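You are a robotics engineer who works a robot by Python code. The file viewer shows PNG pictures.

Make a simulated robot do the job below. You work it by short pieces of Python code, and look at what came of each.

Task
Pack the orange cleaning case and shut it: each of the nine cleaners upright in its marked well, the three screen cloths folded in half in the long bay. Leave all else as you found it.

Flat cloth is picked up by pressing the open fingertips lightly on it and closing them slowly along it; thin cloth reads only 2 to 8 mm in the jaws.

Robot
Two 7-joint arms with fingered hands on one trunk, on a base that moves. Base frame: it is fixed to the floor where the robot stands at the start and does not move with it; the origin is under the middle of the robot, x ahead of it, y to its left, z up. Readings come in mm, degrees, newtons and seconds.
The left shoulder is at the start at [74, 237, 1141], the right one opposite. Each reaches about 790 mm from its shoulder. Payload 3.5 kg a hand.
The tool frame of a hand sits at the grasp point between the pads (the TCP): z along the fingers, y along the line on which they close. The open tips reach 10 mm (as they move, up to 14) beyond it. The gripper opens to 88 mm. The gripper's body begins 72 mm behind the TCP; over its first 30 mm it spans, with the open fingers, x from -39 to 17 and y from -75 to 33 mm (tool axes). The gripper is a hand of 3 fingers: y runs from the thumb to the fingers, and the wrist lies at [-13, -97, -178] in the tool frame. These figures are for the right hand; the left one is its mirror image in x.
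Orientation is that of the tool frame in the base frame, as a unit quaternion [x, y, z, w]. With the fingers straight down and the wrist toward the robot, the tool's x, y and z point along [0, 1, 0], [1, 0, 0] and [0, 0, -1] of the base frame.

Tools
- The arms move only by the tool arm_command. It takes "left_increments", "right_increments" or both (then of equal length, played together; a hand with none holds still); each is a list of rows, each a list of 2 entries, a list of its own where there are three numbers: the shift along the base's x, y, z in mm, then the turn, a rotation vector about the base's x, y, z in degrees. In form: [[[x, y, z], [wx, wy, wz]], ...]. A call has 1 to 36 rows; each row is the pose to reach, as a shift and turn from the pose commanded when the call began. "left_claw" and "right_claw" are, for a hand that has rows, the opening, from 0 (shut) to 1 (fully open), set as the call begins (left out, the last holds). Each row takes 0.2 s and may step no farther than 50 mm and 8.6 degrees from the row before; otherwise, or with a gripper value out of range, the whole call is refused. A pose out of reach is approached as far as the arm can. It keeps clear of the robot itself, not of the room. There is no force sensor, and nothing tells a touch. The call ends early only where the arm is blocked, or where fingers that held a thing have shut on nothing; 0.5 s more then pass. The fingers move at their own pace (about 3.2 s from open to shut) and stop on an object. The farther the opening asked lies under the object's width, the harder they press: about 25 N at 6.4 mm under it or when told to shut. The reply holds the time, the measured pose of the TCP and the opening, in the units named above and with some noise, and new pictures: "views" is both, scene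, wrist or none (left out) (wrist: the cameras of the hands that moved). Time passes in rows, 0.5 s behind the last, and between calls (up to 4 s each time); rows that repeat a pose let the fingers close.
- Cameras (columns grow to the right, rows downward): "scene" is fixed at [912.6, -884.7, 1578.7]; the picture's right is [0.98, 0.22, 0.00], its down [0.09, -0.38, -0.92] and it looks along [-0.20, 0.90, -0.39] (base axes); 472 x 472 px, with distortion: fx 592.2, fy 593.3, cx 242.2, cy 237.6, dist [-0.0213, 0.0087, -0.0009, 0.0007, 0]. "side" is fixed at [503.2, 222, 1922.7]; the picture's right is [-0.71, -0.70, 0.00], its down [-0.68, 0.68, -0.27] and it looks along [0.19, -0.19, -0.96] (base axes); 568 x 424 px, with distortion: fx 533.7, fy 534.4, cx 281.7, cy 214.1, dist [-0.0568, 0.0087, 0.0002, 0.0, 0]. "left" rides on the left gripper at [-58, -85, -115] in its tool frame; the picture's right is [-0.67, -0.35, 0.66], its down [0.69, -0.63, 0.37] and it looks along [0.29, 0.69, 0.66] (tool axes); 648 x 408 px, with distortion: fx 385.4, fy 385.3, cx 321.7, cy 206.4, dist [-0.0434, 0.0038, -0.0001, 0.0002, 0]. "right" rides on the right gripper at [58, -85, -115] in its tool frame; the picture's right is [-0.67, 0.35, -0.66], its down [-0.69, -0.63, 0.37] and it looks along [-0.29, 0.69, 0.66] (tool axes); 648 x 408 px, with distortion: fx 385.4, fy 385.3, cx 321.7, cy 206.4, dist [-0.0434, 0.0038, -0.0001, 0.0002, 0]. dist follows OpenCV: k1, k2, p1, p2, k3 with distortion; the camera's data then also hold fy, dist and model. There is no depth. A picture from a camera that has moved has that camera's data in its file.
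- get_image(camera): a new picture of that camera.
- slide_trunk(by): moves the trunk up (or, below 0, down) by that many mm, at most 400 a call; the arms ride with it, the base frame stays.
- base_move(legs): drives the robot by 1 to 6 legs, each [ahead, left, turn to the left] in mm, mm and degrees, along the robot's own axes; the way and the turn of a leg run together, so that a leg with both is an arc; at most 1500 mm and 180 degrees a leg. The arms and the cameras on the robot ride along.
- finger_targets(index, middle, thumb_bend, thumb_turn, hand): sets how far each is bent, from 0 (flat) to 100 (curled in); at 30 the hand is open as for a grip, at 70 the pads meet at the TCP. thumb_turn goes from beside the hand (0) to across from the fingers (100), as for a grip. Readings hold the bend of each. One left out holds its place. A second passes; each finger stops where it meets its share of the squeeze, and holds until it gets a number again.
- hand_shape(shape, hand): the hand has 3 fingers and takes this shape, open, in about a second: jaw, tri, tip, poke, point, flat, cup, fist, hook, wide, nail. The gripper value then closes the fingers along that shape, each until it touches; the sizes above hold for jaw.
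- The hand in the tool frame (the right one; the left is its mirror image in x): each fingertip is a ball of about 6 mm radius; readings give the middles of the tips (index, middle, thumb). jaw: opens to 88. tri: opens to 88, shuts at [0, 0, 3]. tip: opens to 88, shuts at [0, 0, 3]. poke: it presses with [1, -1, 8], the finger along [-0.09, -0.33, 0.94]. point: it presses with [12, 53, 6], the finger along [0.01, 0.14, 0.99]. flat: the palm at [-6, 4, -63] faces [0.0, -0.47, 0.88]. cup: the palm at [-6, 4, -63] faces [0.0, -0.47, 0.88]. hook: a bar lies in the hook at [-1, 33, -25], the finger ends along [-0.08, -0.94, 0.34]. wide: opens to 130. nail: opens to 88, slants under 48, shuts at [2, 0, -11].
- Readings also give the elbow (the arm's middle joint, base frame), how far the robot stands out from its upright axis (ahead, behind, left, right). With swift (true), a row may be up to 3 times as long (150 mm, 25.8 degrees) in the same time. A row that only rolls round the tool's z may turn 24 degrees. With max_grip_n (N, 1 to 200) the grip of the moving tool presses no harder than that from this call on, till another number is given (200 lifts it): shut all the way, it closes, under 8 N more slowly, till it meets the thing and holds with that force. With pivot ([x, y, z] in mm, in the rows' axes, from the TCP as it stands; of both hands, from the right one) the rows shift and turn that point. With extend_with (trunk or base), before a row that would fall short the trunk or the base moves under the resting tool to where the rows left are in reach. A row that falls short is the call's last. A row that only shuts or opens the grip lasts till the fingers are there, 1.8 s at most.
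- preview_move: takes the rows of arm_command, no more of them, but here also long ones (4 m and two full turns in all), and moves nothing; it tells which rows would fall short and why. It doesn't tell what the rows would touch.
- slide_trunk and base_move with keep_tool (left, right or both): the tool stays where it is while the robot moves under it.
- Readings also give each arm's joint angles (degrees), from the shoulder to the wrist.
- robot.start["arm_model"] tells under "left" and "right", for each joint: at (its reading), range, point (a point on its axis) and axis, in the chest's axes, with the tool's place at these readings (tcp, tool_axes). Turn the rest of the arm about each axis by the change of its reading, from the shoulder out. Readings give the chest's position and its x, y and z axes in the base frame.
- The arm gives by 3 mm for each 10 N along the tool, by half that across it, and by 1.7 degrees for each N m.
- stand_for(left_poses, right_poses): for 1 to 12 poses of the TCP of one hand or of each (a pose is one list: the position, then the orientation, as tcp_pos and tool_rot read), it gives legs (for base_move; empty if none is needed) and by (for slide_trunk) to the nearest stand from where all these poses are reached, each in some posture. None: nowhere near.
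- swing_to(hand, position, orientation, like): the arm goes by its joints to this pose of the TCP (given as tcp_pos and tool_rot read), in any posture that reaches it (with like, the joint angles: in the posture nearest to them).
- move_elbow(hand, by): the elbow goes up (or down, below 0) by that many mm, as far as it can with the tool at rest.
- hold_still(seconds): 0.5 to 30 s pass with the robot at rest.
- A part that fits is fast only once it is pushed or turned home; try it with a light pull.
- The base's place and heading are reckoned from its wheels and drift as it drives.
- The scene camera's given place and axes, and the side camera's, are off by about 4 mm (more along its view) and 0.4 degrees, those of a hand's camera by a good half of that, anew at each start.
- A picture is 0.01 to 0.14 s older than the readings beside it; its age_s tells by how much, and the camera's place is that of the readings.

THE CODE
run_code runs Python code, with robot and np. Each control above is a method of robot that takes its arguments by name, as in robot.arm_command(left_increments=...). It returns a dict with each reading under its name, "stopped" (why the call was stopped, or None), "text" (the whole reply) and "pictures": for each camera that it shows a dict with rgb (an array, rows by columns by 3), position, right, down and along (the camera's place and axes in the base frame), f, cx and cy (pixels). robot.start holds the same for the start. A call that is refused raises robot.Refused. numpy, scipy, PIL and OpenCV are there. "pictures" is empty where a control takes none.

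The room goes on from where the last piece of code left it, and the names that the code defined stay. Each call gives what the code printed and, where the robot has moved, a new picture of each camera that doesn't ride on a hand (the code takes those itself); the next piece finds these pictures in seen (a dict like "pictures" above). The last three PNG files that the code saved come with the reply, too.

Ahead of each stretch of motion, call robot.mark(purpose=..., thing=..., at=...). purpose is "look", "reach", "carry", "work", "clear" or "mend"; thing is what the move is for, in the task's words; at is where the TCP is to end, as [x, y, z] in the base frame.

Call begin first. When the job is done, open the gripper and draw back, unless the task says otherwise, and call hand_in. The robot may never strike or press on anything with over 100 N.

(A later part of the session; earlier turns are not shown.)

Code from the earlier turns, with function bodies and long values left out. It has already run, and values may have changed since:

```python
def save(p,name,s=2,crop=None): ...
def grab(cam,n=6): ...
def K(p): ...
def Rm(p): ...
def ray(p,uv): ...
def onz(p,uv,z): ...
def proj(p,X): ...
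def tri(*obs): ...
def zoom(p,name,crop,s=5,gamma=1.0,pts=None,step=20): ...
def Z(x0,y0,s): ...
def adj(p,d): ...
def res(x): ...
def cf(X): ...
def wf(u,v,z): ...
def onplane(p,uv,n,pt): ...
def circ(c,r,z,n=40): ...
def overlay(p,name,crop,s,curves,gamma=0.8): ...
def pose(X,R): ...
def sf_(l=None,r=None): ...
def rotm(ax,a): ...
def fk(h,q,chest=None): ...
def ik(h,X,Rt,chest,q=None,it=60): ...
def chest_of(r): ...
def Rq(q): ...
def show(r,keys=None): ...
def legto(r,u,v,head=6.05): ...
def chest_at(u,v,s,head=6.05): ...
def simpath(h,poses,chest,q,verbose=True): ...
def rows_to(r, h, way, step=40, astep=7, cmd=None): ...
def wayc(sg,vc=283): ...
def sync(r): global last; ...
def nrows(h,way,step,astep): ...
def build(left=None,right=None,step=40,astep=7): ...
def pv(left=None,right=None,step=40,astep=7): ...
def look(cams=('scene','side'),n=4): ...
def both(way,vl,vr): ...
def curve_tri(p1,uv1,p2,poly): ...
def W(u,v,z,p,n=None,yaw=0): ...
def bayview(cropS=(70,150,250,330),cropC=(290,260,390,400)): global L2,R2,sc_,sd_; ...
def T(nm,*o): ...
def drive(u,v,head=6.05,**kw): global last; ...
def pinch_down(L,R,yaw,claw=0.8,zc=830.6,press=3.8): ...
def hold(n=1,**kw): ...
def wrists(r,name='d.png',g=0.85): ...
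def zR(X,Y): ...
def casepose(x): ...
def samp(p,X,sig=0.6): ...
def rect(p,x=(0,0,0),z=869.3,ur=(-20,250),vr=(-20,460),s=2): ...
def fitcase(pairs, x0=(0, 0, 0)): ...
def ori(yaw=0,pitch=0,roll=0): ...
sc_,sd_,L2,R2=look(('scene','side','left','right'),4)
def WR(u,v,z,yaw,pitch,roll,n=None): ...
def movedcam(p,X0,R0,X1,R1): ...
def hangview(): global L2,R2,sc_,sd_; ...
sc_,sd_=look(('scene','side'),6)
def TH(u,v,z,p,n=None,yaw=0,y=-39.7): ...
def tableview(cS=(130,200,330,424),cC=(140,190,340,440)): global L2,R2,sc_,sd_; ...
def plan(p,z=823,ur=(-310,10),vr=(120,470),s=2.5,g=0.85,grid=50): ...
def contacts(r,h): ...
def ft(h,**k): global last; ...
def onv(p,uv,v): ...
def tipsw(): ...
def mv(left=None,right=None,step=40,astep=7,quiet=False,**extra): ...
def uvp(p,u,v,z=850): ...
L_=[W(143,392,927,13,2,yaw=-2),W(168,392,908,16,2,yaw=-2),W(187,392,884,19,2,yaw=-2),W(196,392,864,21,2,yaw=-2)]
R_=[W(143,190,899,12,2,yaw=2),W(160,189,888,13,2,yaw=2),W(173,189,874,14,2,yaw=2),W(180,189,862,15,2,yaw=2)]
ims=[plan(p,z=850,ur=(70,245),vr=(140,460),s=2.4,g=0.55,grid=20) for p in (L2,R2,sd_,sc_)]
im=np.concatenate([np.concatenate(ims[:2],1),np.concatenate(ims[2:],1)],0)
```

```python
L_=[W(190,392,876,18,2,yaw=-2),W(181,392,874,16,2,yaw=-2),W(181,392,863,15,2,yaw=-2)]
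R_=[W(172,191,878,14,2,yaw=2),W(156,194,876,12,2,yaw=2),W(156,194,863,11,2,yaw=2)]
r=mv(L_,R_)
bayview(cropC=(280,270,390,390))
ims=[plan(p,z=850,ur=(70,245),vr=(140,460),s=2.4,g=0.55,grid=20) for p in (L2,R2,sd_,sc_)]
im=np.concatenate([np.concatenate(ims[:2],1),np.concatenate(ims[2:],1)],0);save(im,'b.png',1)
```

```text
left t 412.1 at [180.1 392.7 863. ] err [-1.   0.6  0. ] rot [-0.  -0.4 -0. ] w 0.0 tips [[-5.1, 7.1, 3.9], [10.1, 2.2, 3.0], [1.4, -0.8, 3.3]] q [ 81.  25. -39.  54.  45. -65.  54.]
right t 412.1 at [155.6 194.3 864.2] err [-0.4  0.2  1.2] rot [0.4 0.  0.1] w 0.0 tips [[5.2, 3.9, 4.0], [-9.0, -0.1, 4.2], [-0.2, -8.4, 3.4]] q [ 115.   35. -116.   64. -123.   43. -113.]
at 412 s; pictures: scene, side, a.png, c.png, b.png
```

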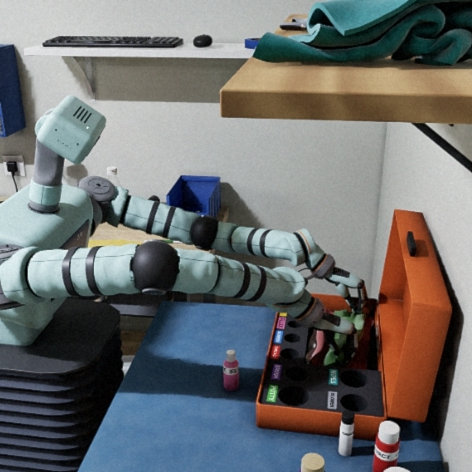

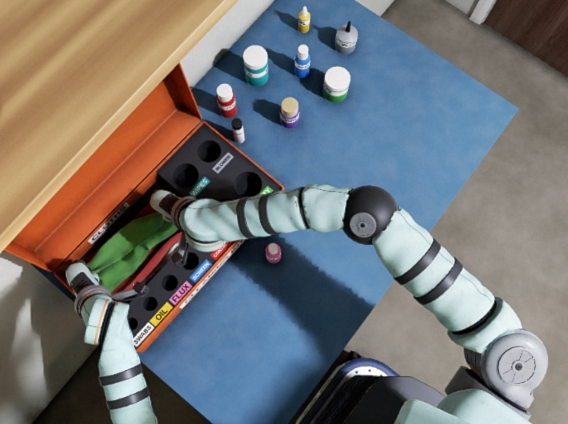

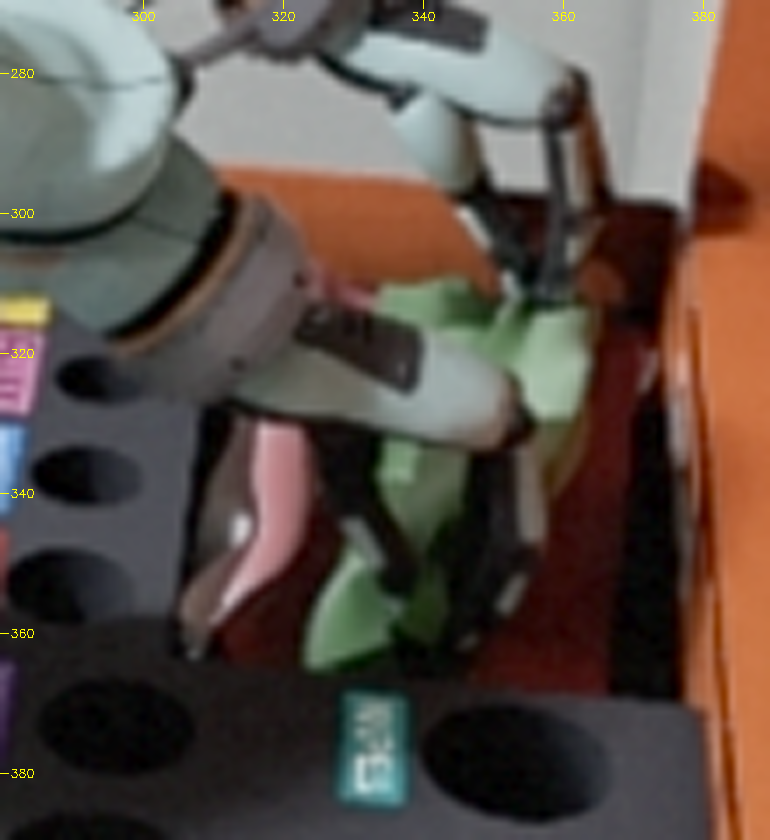

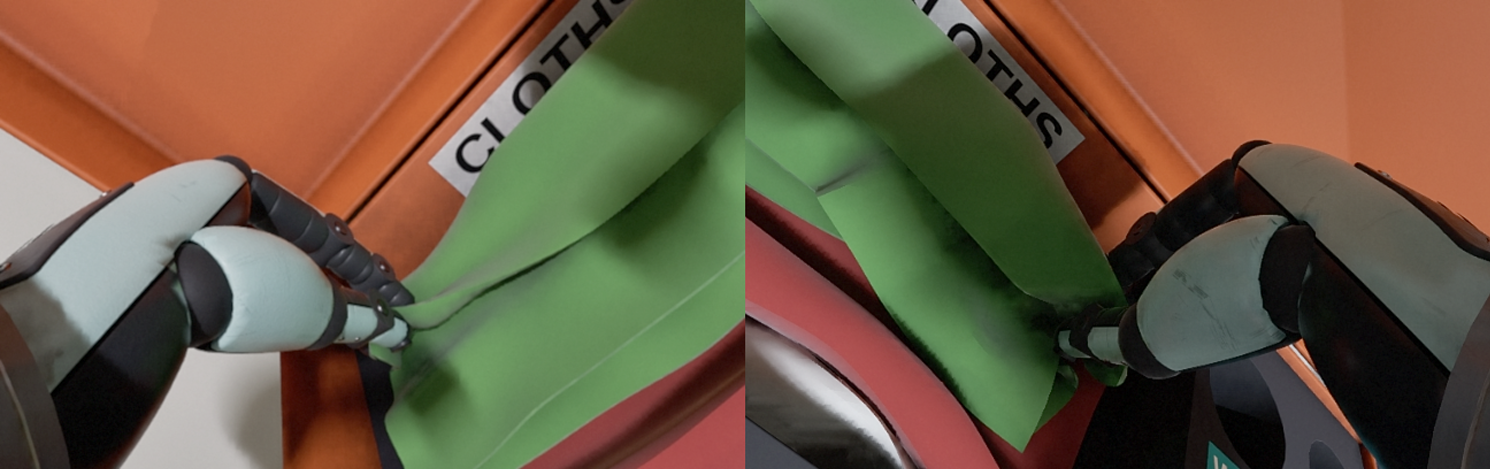

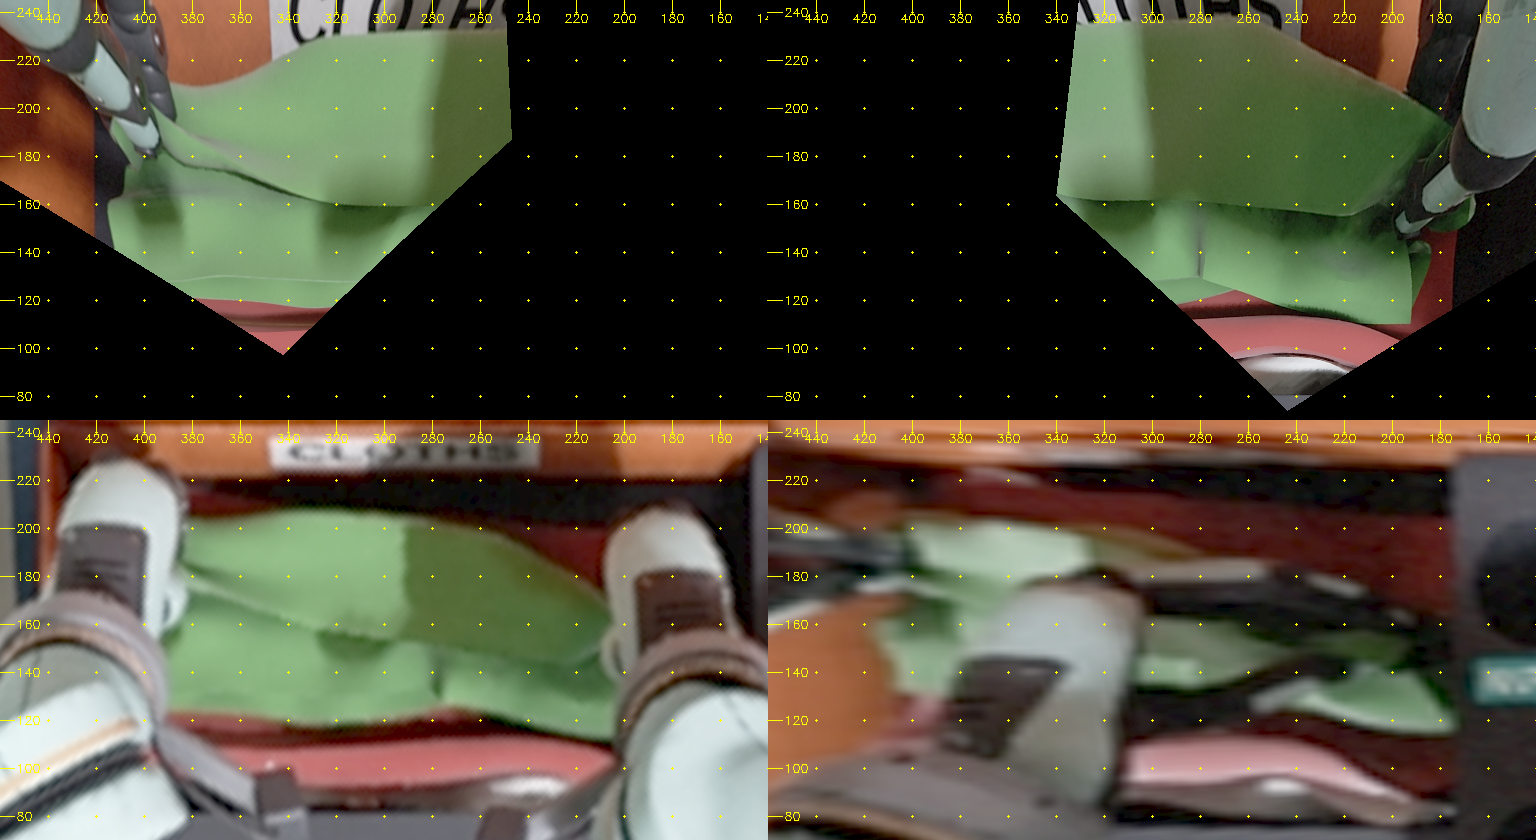

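```python
r=mv([W(183,392,863,12,2,yaw=-2)],[W(166,192,863,9,2,yaw=2)])
r=mv([W(183,392,864,12,4,yaw=-2)],[W(166,192,864,9,4,yaw=2)],left_claw=0.2,right_claw=0.25)
r=mv([W(183,392,880,11,2,yaw=-2),W(178,393,900,8,1,yaw=-2),W(150,396,925,4,2,yaw=-2)],[W(167,191,880,8,2,yaw=2),W(166,186,900,6,1,yaw=2),W(150,172,925,3,2,yaw=2)])
bayview(cropC=(280,270,390,390))
ims=[plan(p,z=852,ur=(70,245),vr=(140,440),s=2.6,g=0.55,grid=20) for p in (L2,R2,sd_,sc_)]
im=np.concatenate([np.concatenate(ims[:2],1),np.concatenate(ims[2:],1)],0);save(im,'b.png',1)
```

```text
left t 413.0 at [182.3 392.8 863. ] err [-0.8  0.8  0. ] rot [ 0.2 -0.  -0.2] w 0.0 tips [[-5.1, 7.1, 3.9], [10.1, 2.2, 3.0], [1.4, -0.8, 3.3]] q [ 84.  24. -38.  49.  49. -67.  50.]
right t 413.0 at [165.7 192.1 863.9] err [-0.3  0.   0.9] rot [ 0.2  0.2 -0. ] w 0.0 tips [[5.2, 3.9, 4.0], [-9.0, -0.1, 4.2], [-0.2, -8.4, 3.4]] q [ 114.   34. -114.   58. -115.   44. -122.]
left t 414.8 at [182.2 392.6 863. ] err [-0.9  0.6 -1. ] rot [ 0.2 -0.  -0.2] w 18.3 tips [[-5.1, 15.4, 3.6], [9.6, 14.7, 3.4], [0.7, -16.8, 2.2]] q [ 84.  24. -38.  49.  48. -67.  51.]
right t 414.8 at [165.7 192.1 864.5] err [-0.3  0.   0.5] rot [ 0.1  0.1 -0. ] w 24.2 tips [[4.8, 16.6, 3.1], [-8.6, 17.1, 3.0], [-0.5, -17.9, 2.5]] q [ 114.   34. -114.   58. -115.   44. -122.]
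left t 416.3 at [149.4 396.8 924.5] err [-0.7  0.7 -0.5] rot [-0.  -0.2 -0.3] w 18.3 tips [[-5.1, 15.4, 3.6], [9.6, 14.7, 3.4], [0.7, -16.8, 2.2]] q [ 87.  26. -32.  56.  61. -89.  55.]
right t 416.3 at [149.2 171.9 925.6] err [-0.8 -0.2  0.6] rot [-0.1 -0.   0. ] w 21.8 tips [[4.4, 17.1, 4.3], [-8.6, 17.1, 3.0], [-0.5, -17.9, 2.5]] q [ 120.   39. -111.   61. -103.   53. -139.]
at 416 s; pictures: scene, side, a.png, c.png, b.png
```

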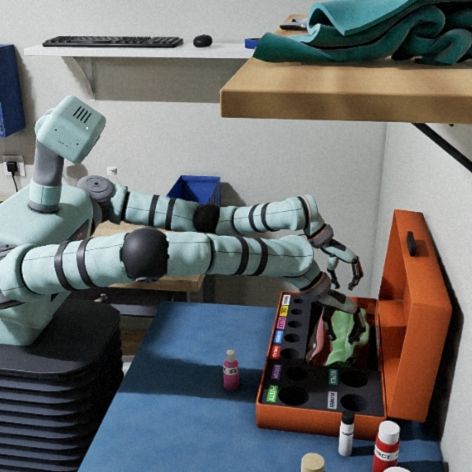

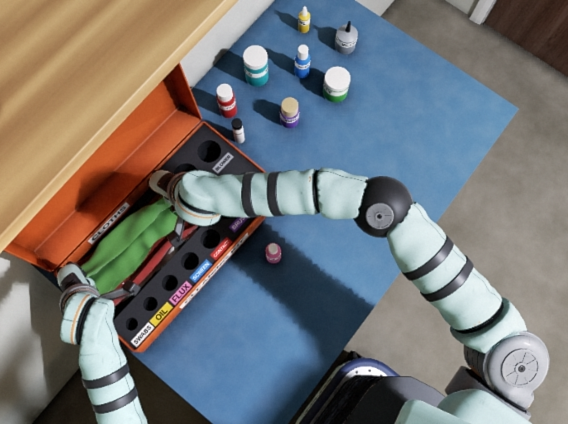

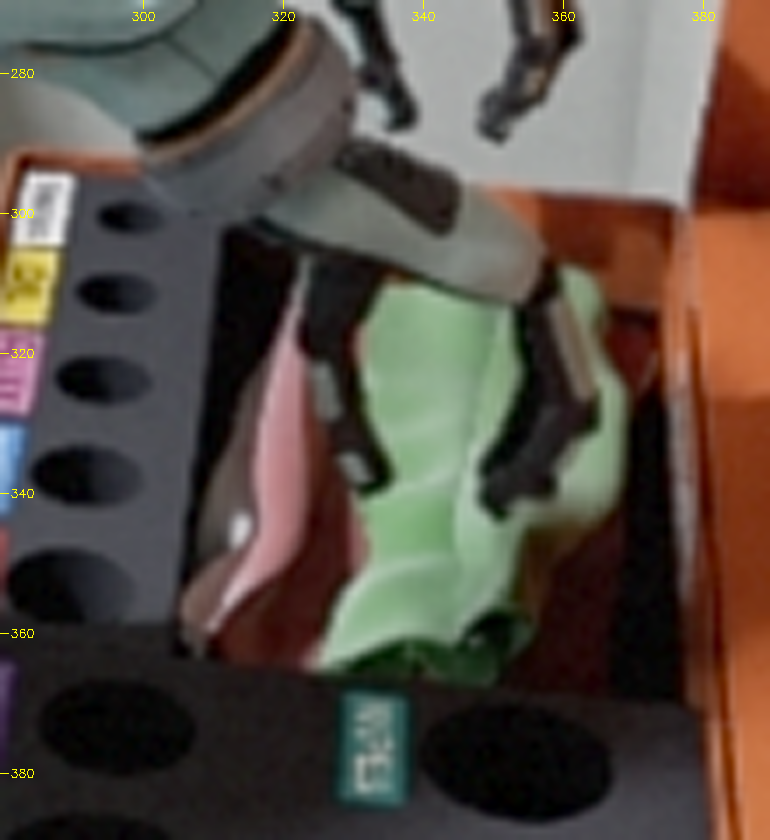

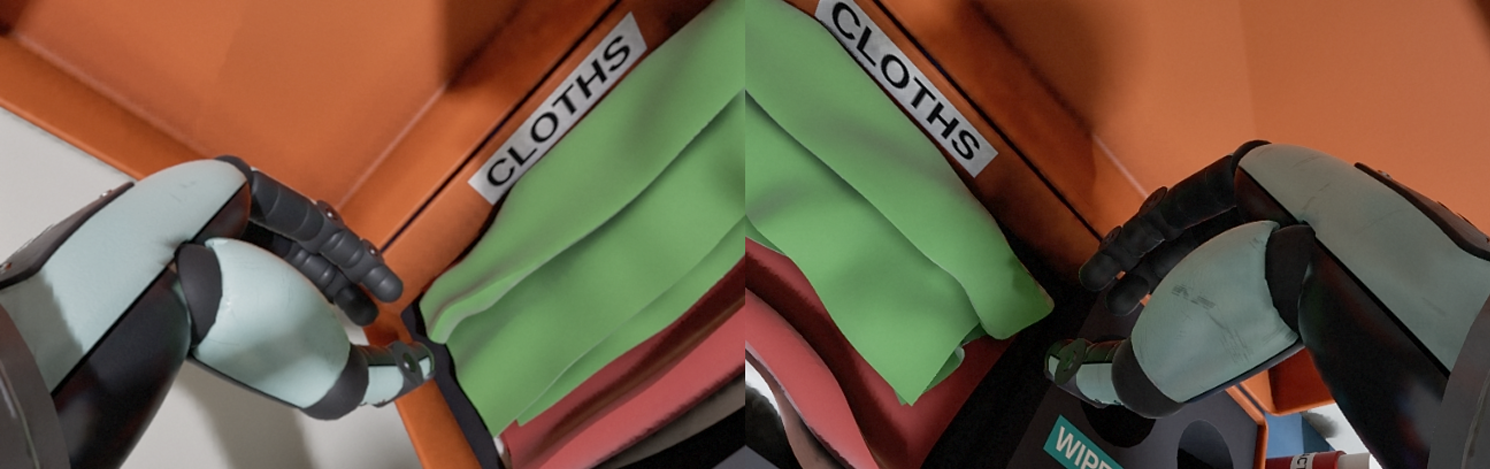

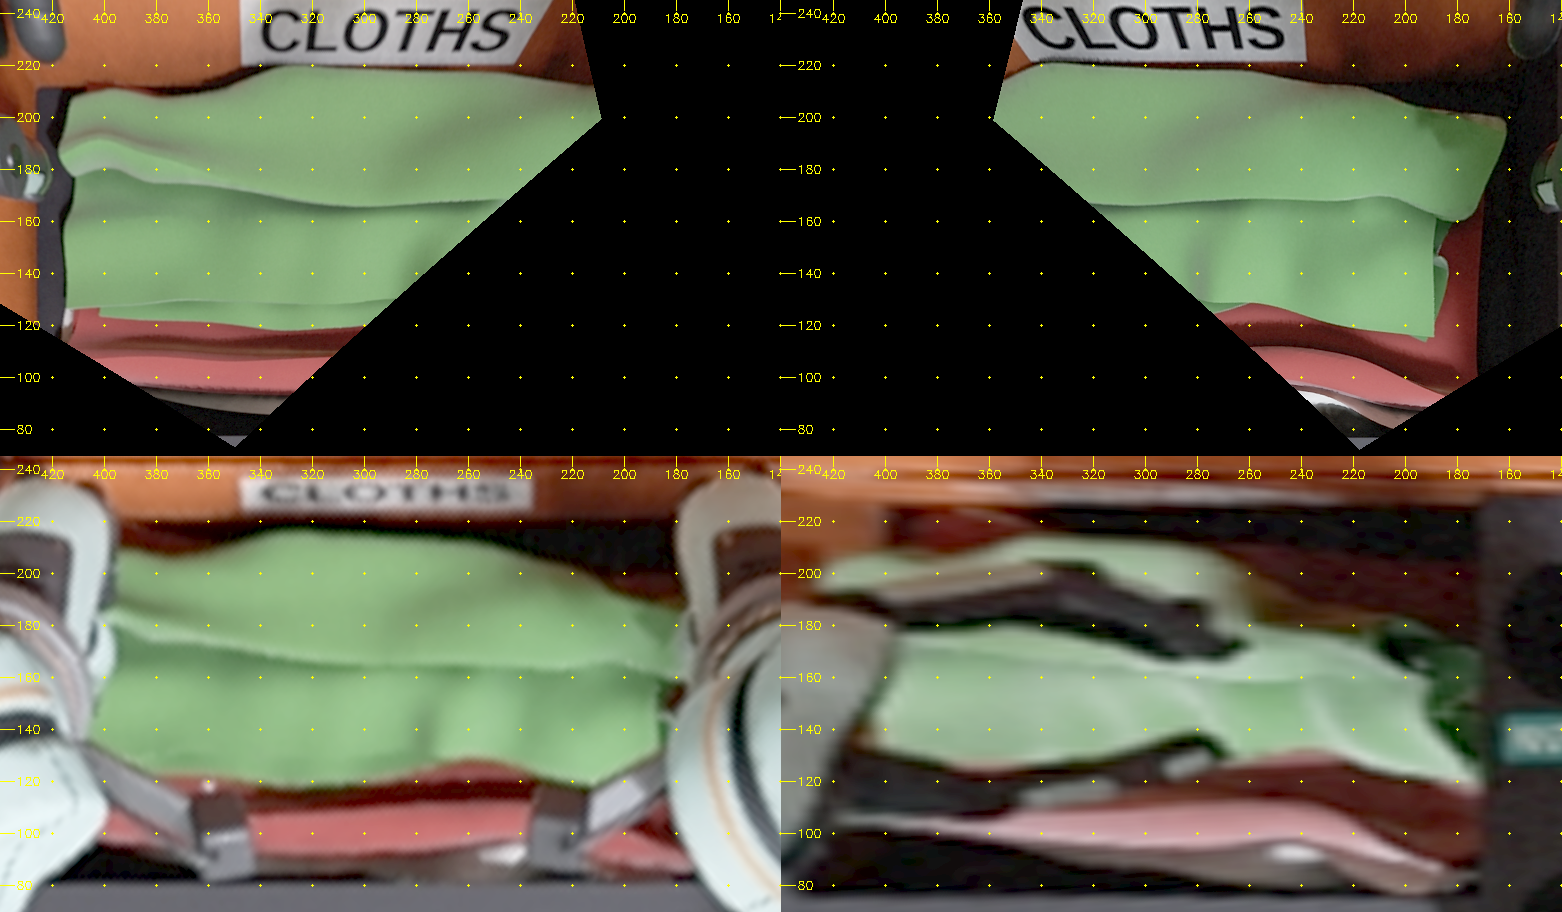

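```python
ft('left',index=62,middle=62,thumb_bend=50);ft('right',index=69,middle=69,thumb_bend=43)
r=mv([W(164,374,885,2,2,yaw=-2),W(166,372,860,1,1,yaw=-2),W(166,372,849,1,3,yaw=-2)],[W(163,200,888,2,2,yaw=1),W(166,204,862,1,1,yaw=1),W(166,204,848.5,1,3,yaw=1)])
tipsw()
ft('left',index=49,middle=49);ft('right',index=52,middle=52)
bayview(cropC=(280,270,390,390))
```

```text
left None [62.0, 62.0, 54.0, 100.0] [[-5.1, 15.4, 3.6], [9.6, 14.7, 3.4], [1.6, -28.1, 1.8]] [149.5 397.  924.8] [-0.6  1.  -0.2]
right None [68.0, 68.0, 50.0, 100.0] [[5.6, 6.9, 3.5], [-8.6, 7.7, 4.3], [-0.8, -36.1, 2.6]] [149.4 172.2 925.5] [-0.6  0.1  0.5]
left t 419.8 at [165.5 372.9 850.3] err [-0.5  0.8  1.3] rot [ 0.1 -0.4  0.1] w 28.9 tips [[-5.1, 15.4, 3.6], [9.6, 14.7, 3.4], [1.6, -28.1, 1.8]] q [ 89.  18. -36.  36.  56. -74.  47.]
right t 419.8 at [166.7 204.6 851.6] err [0.6 0.7 3.1] rot [0.  0.1 0.1] w 26.9 tips [[5.1, 6.1, 3.7], [-9.2, 7.1, 2.9], [-0.8, -36.1, 2.6]] q [ 110.   26. -109.   42. -100.   52. -145.]
left [[180.8, 367.3, 847.1], [180.6, 382.0, 847.3], [137.5, 375.4, 847.8]]
right [[172.7, 209.9, 848.0], [174.0, 195.6, 848.8], [130.6, 203.1, 848.4]]
left None [50.0, 52.0, 52.0, 100.0] [[-4.5, 28.4, 2.8], [8.5, 26.5, 3.2], [1.6, -28.1, 1.8]] [165.2 372.7 849.7] [-0.8  0.6  0.7]
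right None [52.0, 53.0, 47.0, 100.0] [[5.4, 25.2, 4.3], [-9.5, 24.1, 3.0], [-2.7, -36.3, 2.9]] [166.5 204.5 850.2] [0.4 0.6 1.7]
at 422 s; pictures: scene, side, b.png, a.png, c.png
```

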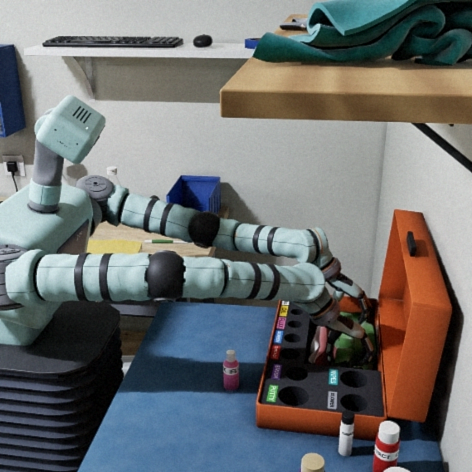

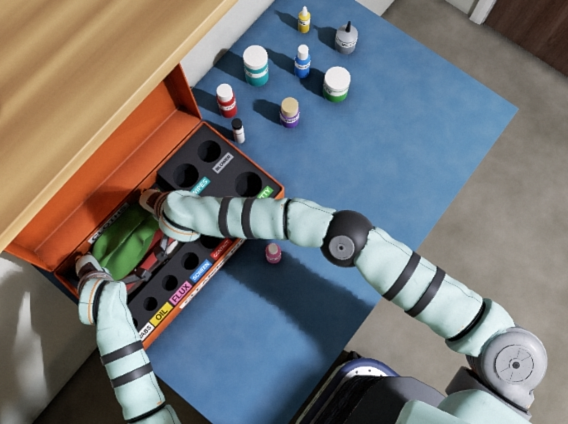

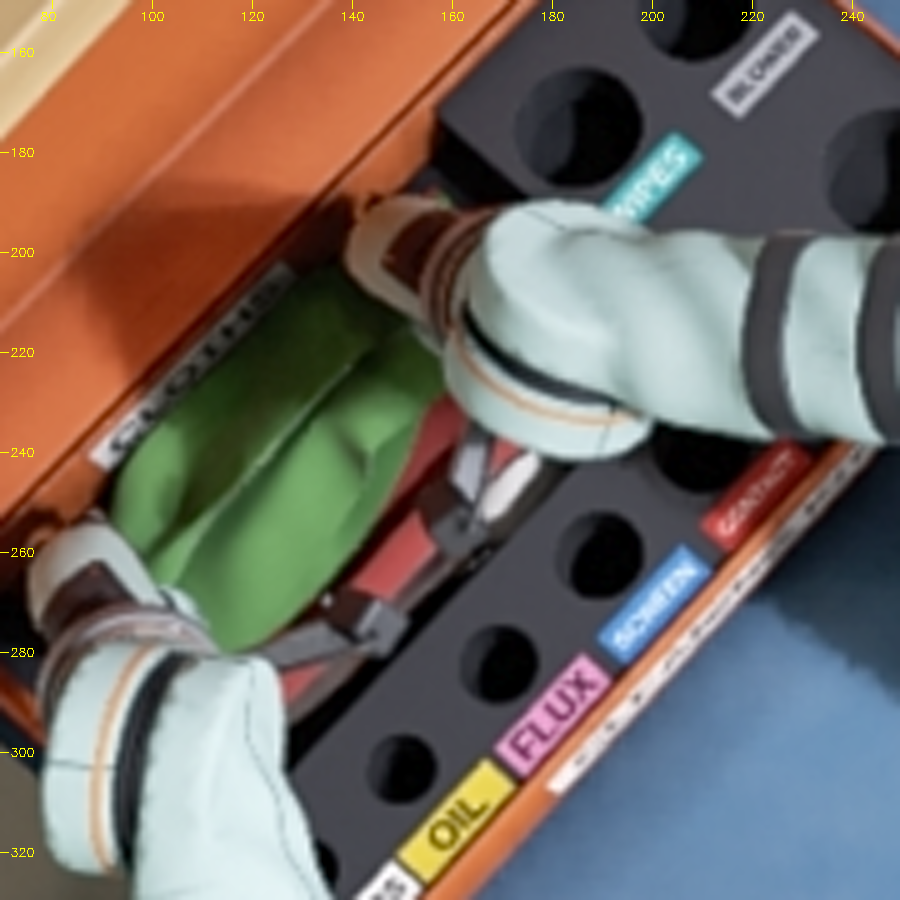

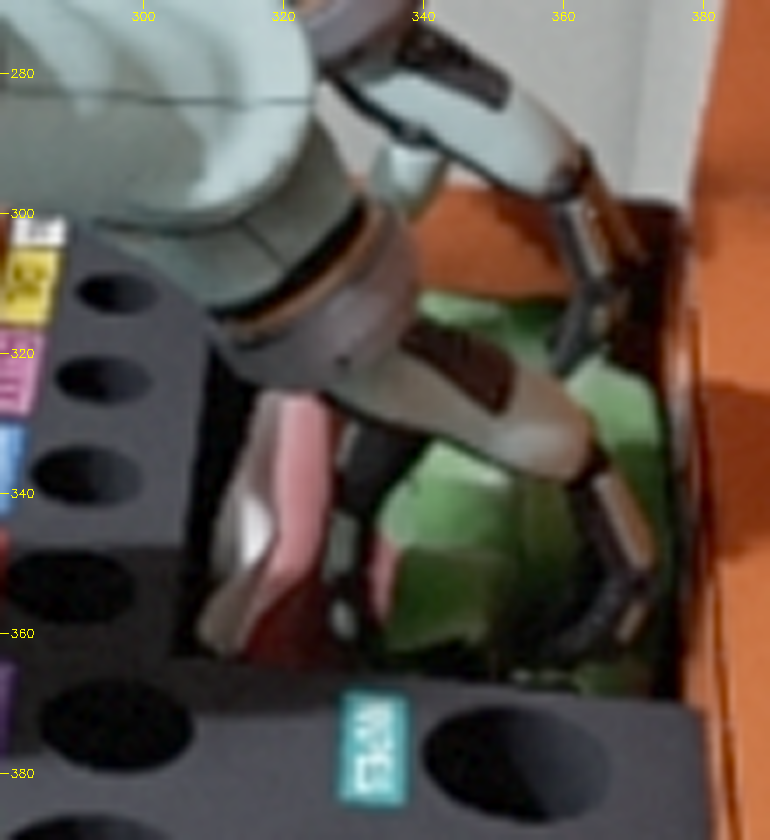

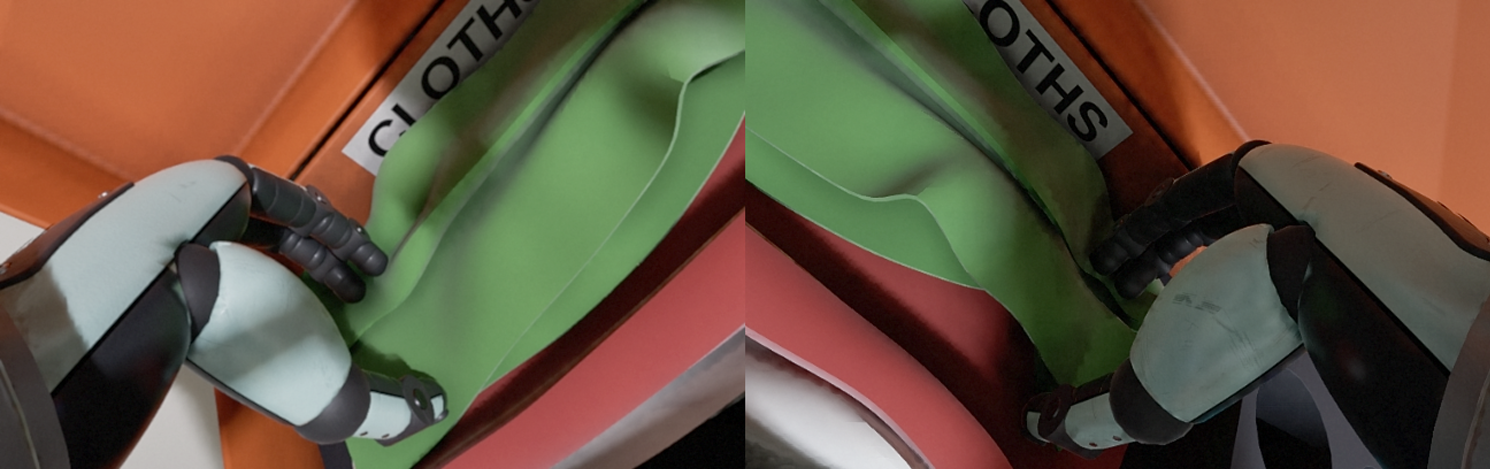

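```python
ft('left',index=37,middle=37)
r=mv(None,[W(165,204,862,3,1,yaw=1),W(164,204,878,5,1,yaw=1)])
ft('right',index=35,middle=35,thumb_bend=64)
bayview(cropC=(280,270,390,390))
ims=[plan(p,z=852,ur=(70,245),vr=(140,440),s=2.6,g=0.55,grid=20) for p in (L2,R2,sd_,sc_)]
im=np.concatenate([np.concatenate(ims[:2],1),np.concatenate(ims[2:],1)],0);save(im,'b.png',1)
```

```text
left None [37.0, 39.0, 49.0, 100.0] [[-5.3, 41.5, 2.8], [9.0, 40.4, 3.1], [2.0, -29.1, 2.8]] [165.6 372.9 849.5] [-0.4  0.8  0.5]
right t 423.5 at [163.7 204.3 878.3] err [-0.3  0.3  0.3] rot [0.1 0.3 0.1] w 47.2 tips [[4.9, 26.4, 3.8], [-9.1, 26.4, 3.4], [-2.7, -36.3, 2.9]] q [ 115.   31. -112.   52. -106.   49. -134.]
right None [34.0, 35.0, 65.0, 100.0] [[5.3, 45.3, 2.4], [-8.7, 44.6, 2.8], [0.5, -14.2, 3.0]] [163.4 204.  878.7] [-0.6 -0.   0.7]
at 425 s; pictures: scene, side, a.png, c.png, b.png
```

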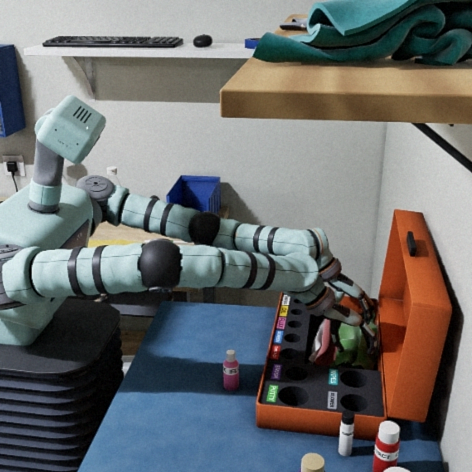

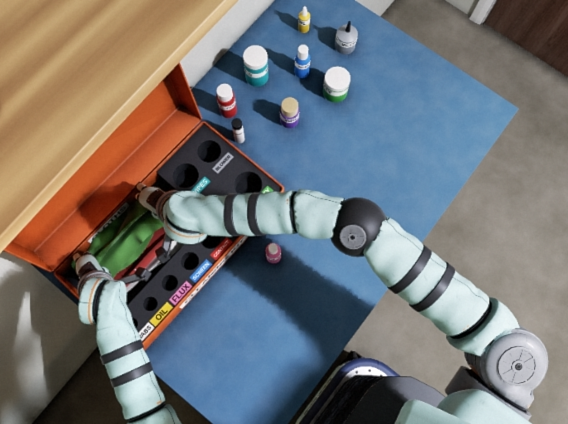

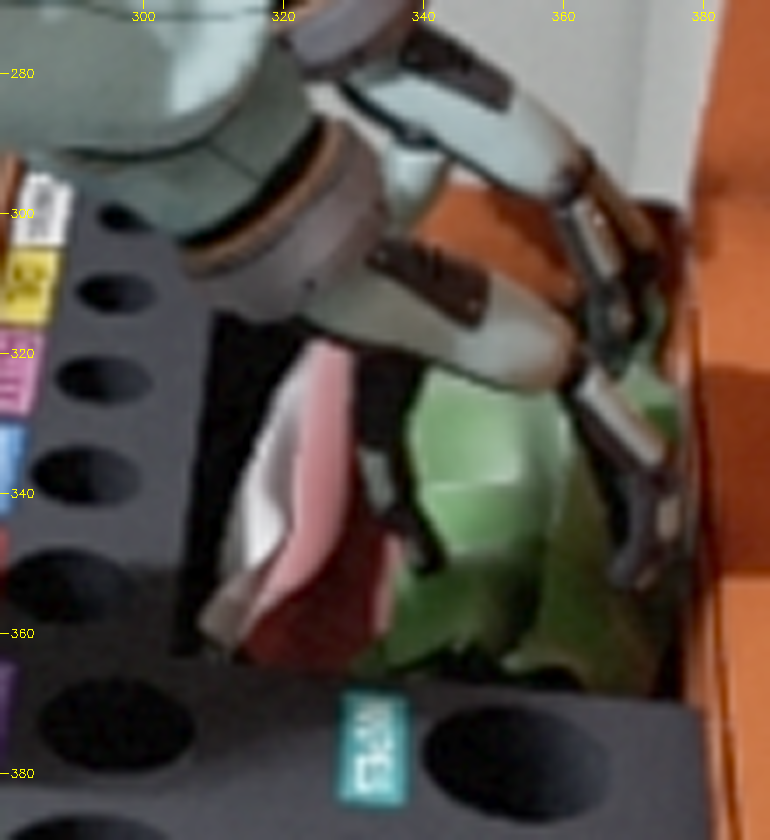

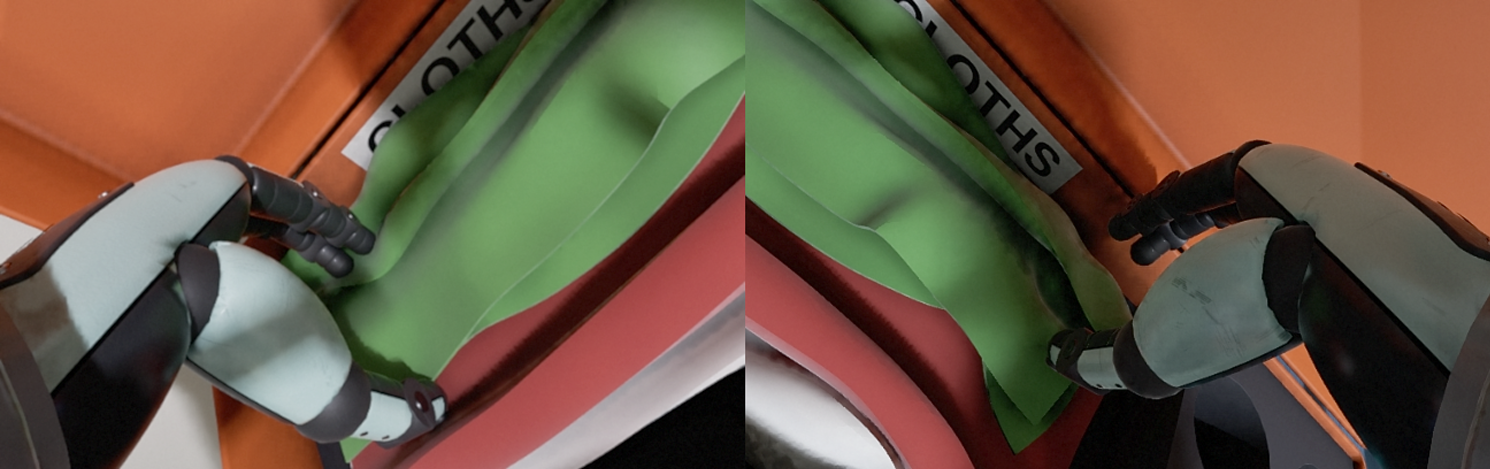

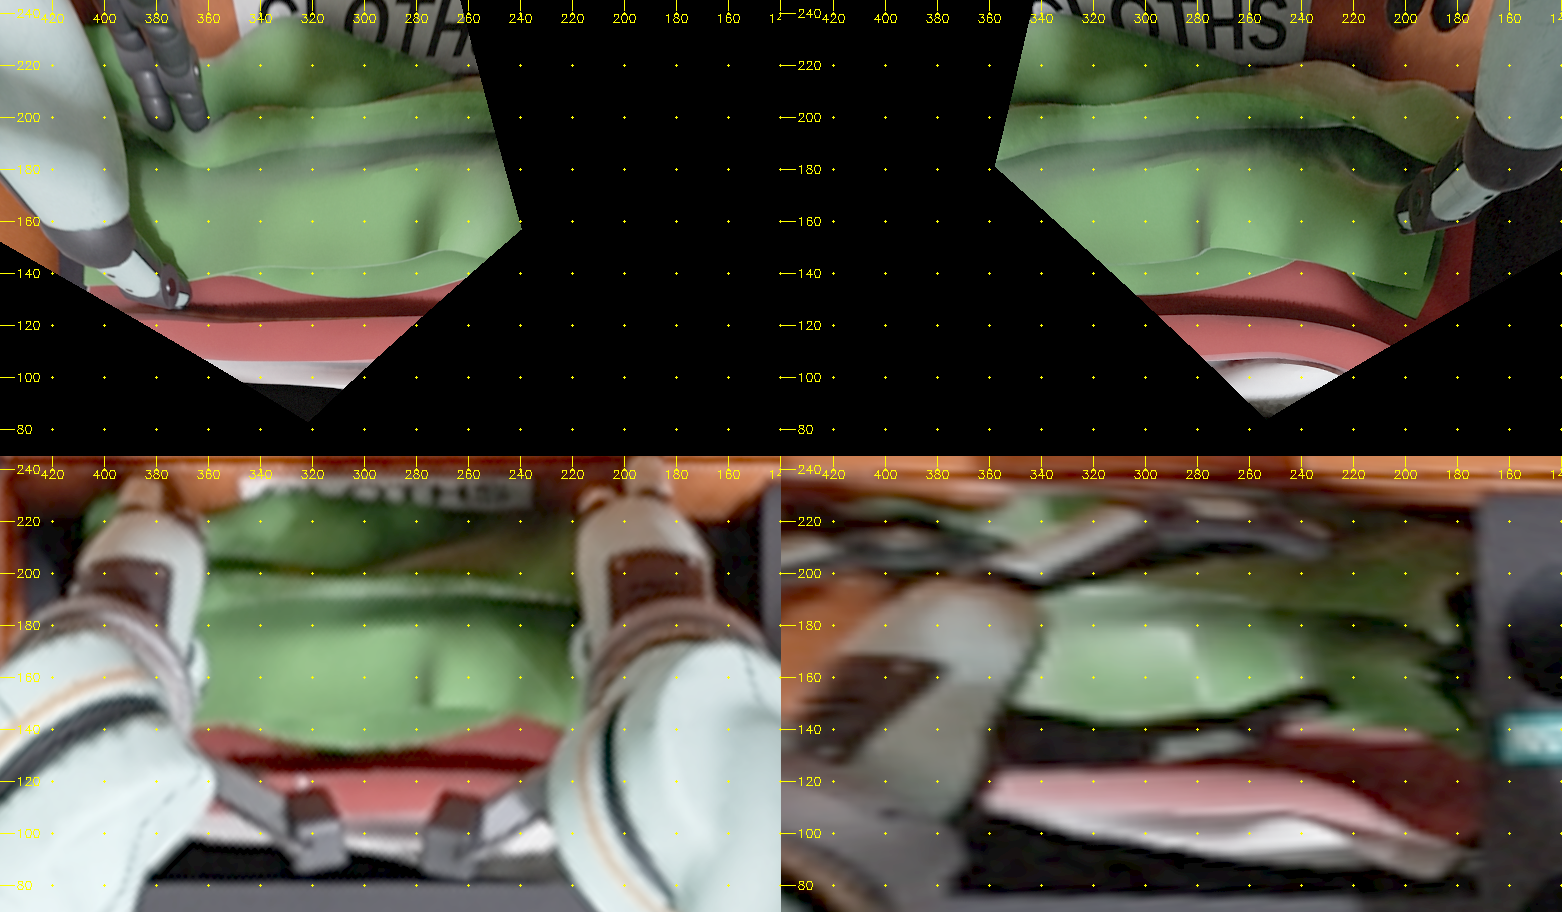

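```python
r=mv([W(165,372,863,2,1,yaw=-2)],None,quiet=True)
ft('left',thumb_bend=63)
r=mv([W(165.5,372,847.5,3,3,yaw=-2)],[W(163,204,860,3,1,yaw=1),W(163,204,847.5,3,2,yaw=1)])
tipsw()
r=mv([W(152,372,847.5,3,4,yaw=-2)],[W(152,204,847.5,3,4,yaw=1)])
bayview(cropC=(280,270,390,390))
ims=[plan(p,z=852,ur=(70,245),vr=(140,440),s=2.6,g=0.55,grid=20) for p in (L2,R2,sd_,sc_)]
im=np.concatenate([np.concatenate(ims[:2],1),np.concatenate(ims[2:],1)],0);save(im,'b.png',1)
```

```text
left None [37.0, 37.0, 63.0, 100.0] [[-5.3, 41.5, 2.8], [8.8, 41.6, 3.0], [0.4, -15.2, 2.3]] [165.5 373.  862.4] [ 0.4  1.  -0.6]
left t 427.4 at [165.1 372.9 849.1] err [-0.5  0.9  1.6] rot [ 0.   0.  -0.1] w 41.3 tips [[-5.3, 41.5, 2.8], [8.8, 41.6, 3.0], [1.0, -14.0, 1.5]] q [ 87.  19. -36.  41.  54. -74.  48.]
right t 427.4 at [162.8 204.1 850. ] err [-0.2  0.   2.5] rot [ 0.  -0.1  0.1] w 42.1 tips [[5.4, 44.7, 3.8], [-8.7, 44.6, 2.8], [0.6, -12.5, 2.9]] q [ 111.   28. -112.   48. -105.   48. -136.]
left [[206.5, 366.1, 848.5], [207.1, 380.2, 848.3], [151.2, 374.4, 846.9]]
right [[207.5, 210.3, 848.6], [207.7, 196.2, 849.6], [150.5, 204.4, 846.4]]
left t 428.7 at [151.5 372.8 848.5] err [-0.6  0.8  1. ] rot [-0.  -0.1 -0.1] w 40.6 tips [[-5.3, 41.5, 2.8], [8.8, 43.0, 3.4], [-0.2, -13.5, 1.3]] q [ 84.  21. -35.  50.  54. -79.  53.]
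right t 428.7 at [152.3 203.7 849.5] err [ 0.3 -0.3  2. ] rot [ 0.1 -0.1  0.1] w 40.6 tips [[5.4, 44.7, 3.8], [-8.7, 44.6, 2.8], [1.3, -11.3, 1.7]] q [ 113.   30. -113.   54. -107.   48. -131.]
at 429 s; pictures: scene, side, a.png, c.png, b.png
```

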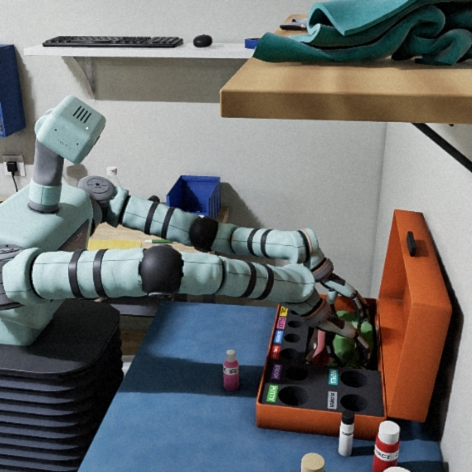

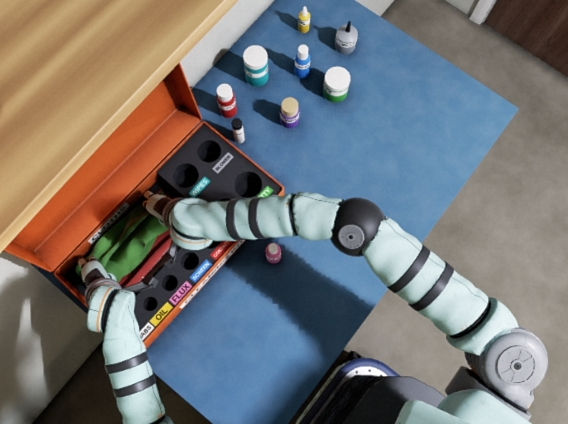

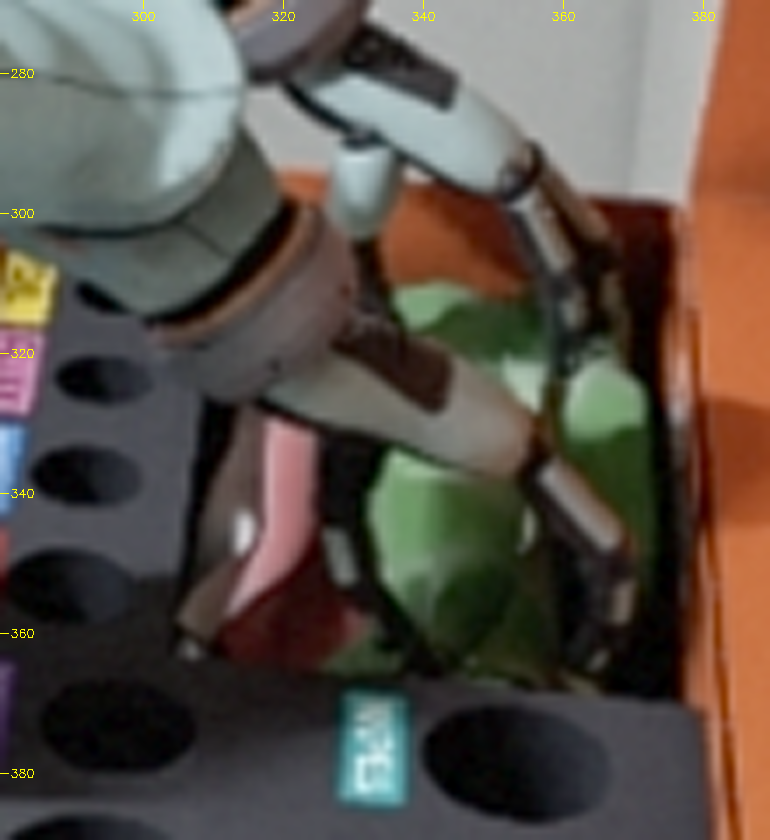

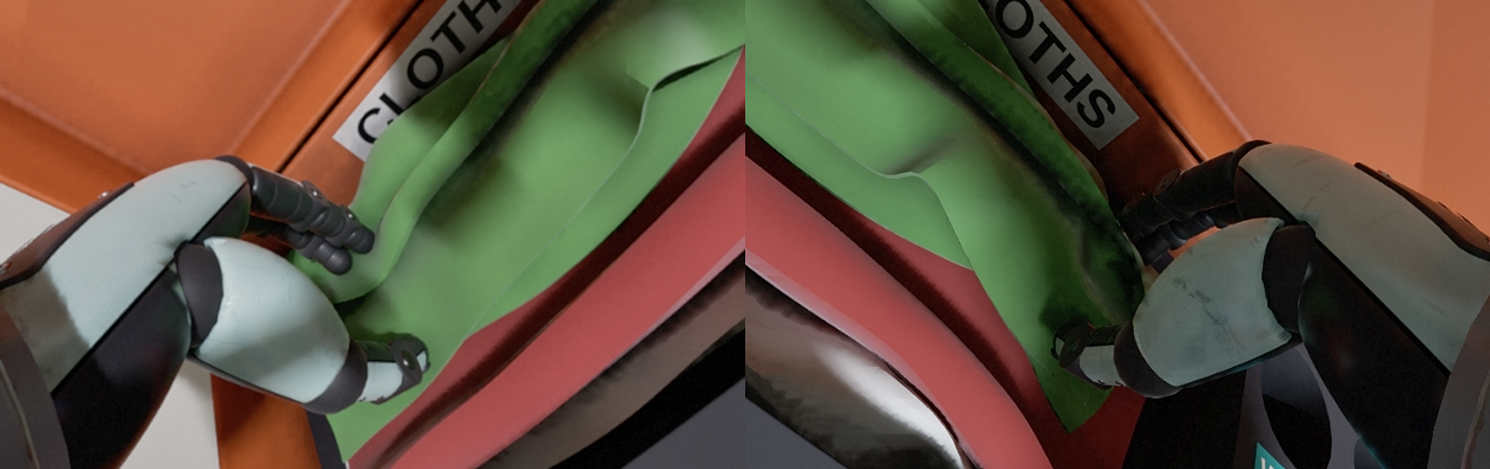

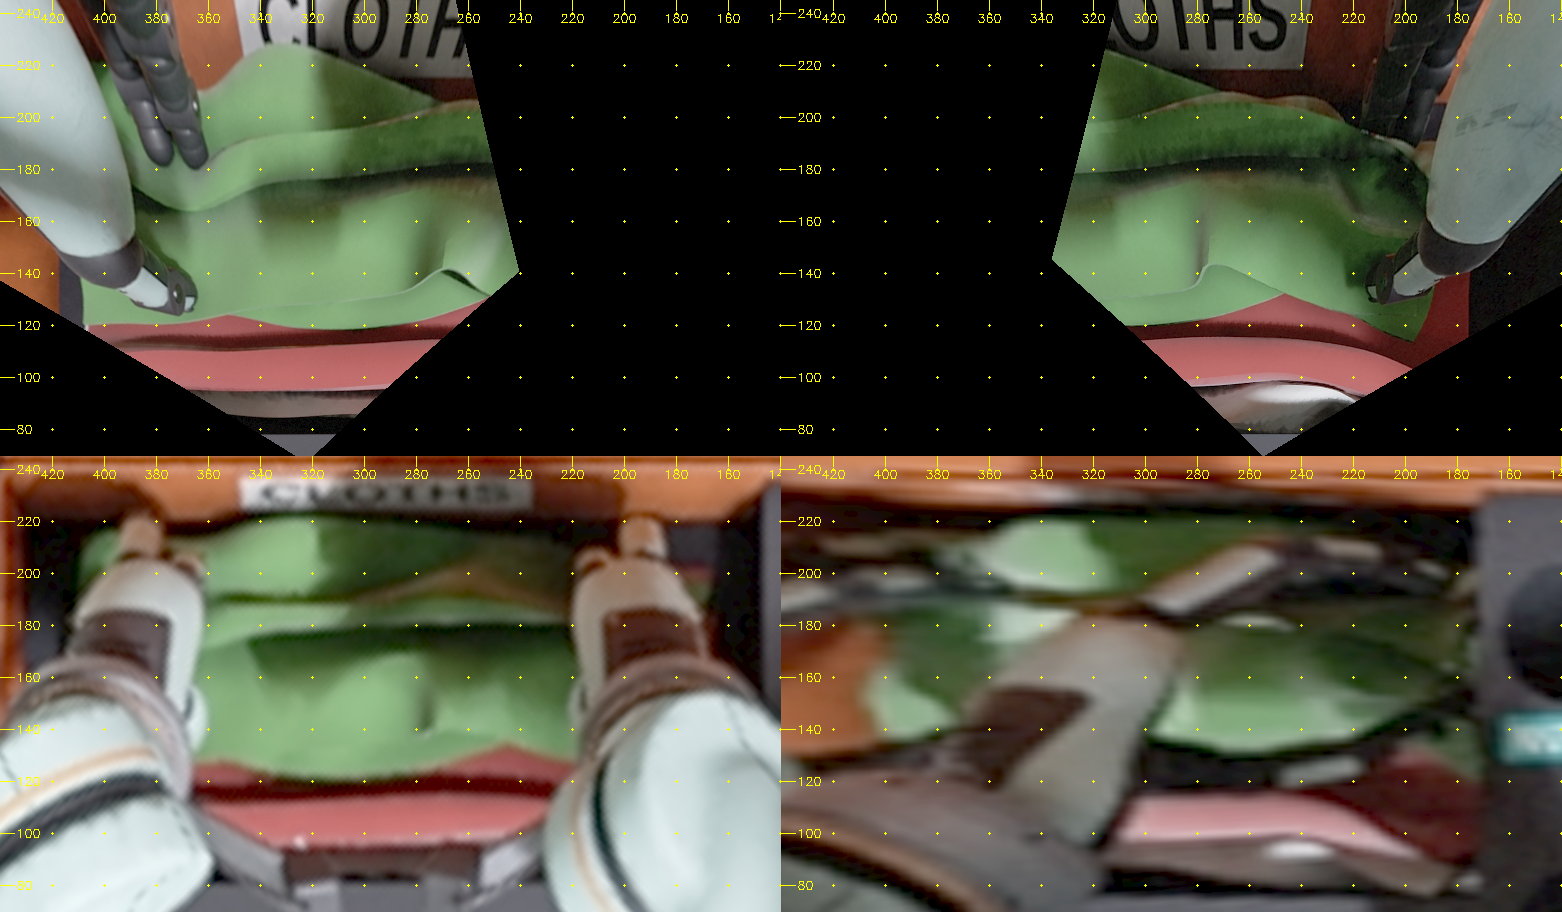

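```python
r=mv([W(152,372,846,1.5,2,yaw=-2)],[W(152,204,847,1.5,2,yaw=1)])
tipsw()
ft('left',thumb_bend=51);ft('right',thumb_bend=49)
tipsw()
bayview(cropC=(280,270,390,390))
ims=[plan(p,z=852,ur=(70,245),vr=(140,440),s=2.6,g=0.55,grid=20) for p in (L2,R2,sd_,sc_)]
im=np.concatenate([np.concatenate(ims[:2],1),np.concatenate(ims[2:],1)],0);save(im,'b.png',1)
```

```text
left t 429.5 at [151.7 372.9 848.4] err [-0.4  0.9  2.4] rot [-0.  -0.4 -0. ] w 41.0 tips [[-5.3, 41.5, 2.8], [8.8, 43.0, 3.4], [-0.2, -13.5, 1.3]] q [ 85.  20. -35.  47.  55. -79.  52.]
right t 429.5 at [150.8 204.5 848.8] err [-1.2  0.5  1.8] rot [0.1 0.2 0.1] w 40.2 tips [[5.4, 44.7, 3.8], [-8.7, 44.6, 2.8], [-0.3, -11.7, 2.6]] q [ 112.   30. -112.   52. -104.   50. -135.]
left [[193.0, 366.1, 847.0], [195.1, 380.2, 846.5], [138.2, 373.2, 846.6]]
right [[195.5, 210.8, 846.0], [195.6, 196.7, 847.0], [139.2, 204.0, 845.9]]
left None [37.0, 36.0, 51.0, 100.0] [[-5.3, 41.5, 2.8], [8.8, 43.0, 3.4], [1.5, -27.0, 2.5]] [151.9 372.6 848.1] [-0.2  0.6  2.1]
right None [35.0, 35.0, 50.0, 100.0] [[5.4, 44.7, 3.8], [-8.7, 44.6, 2.8], [-1.0, -26.7, 2.4]] [151.8 204.6 849. ] [-0.2  0.6  2. ]
left [[193.3, 365.8, 846.6], [195.3, 379.8, 846.1], [125.1, 375.0, 844.6]]
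right [[196.5, 210.9, 846.1], [196.6, 196.8, 847.1], [125.2, 203.1, 846.1]]
at 432 s; pictures: scene, side, a.png, c.png, b.png
```

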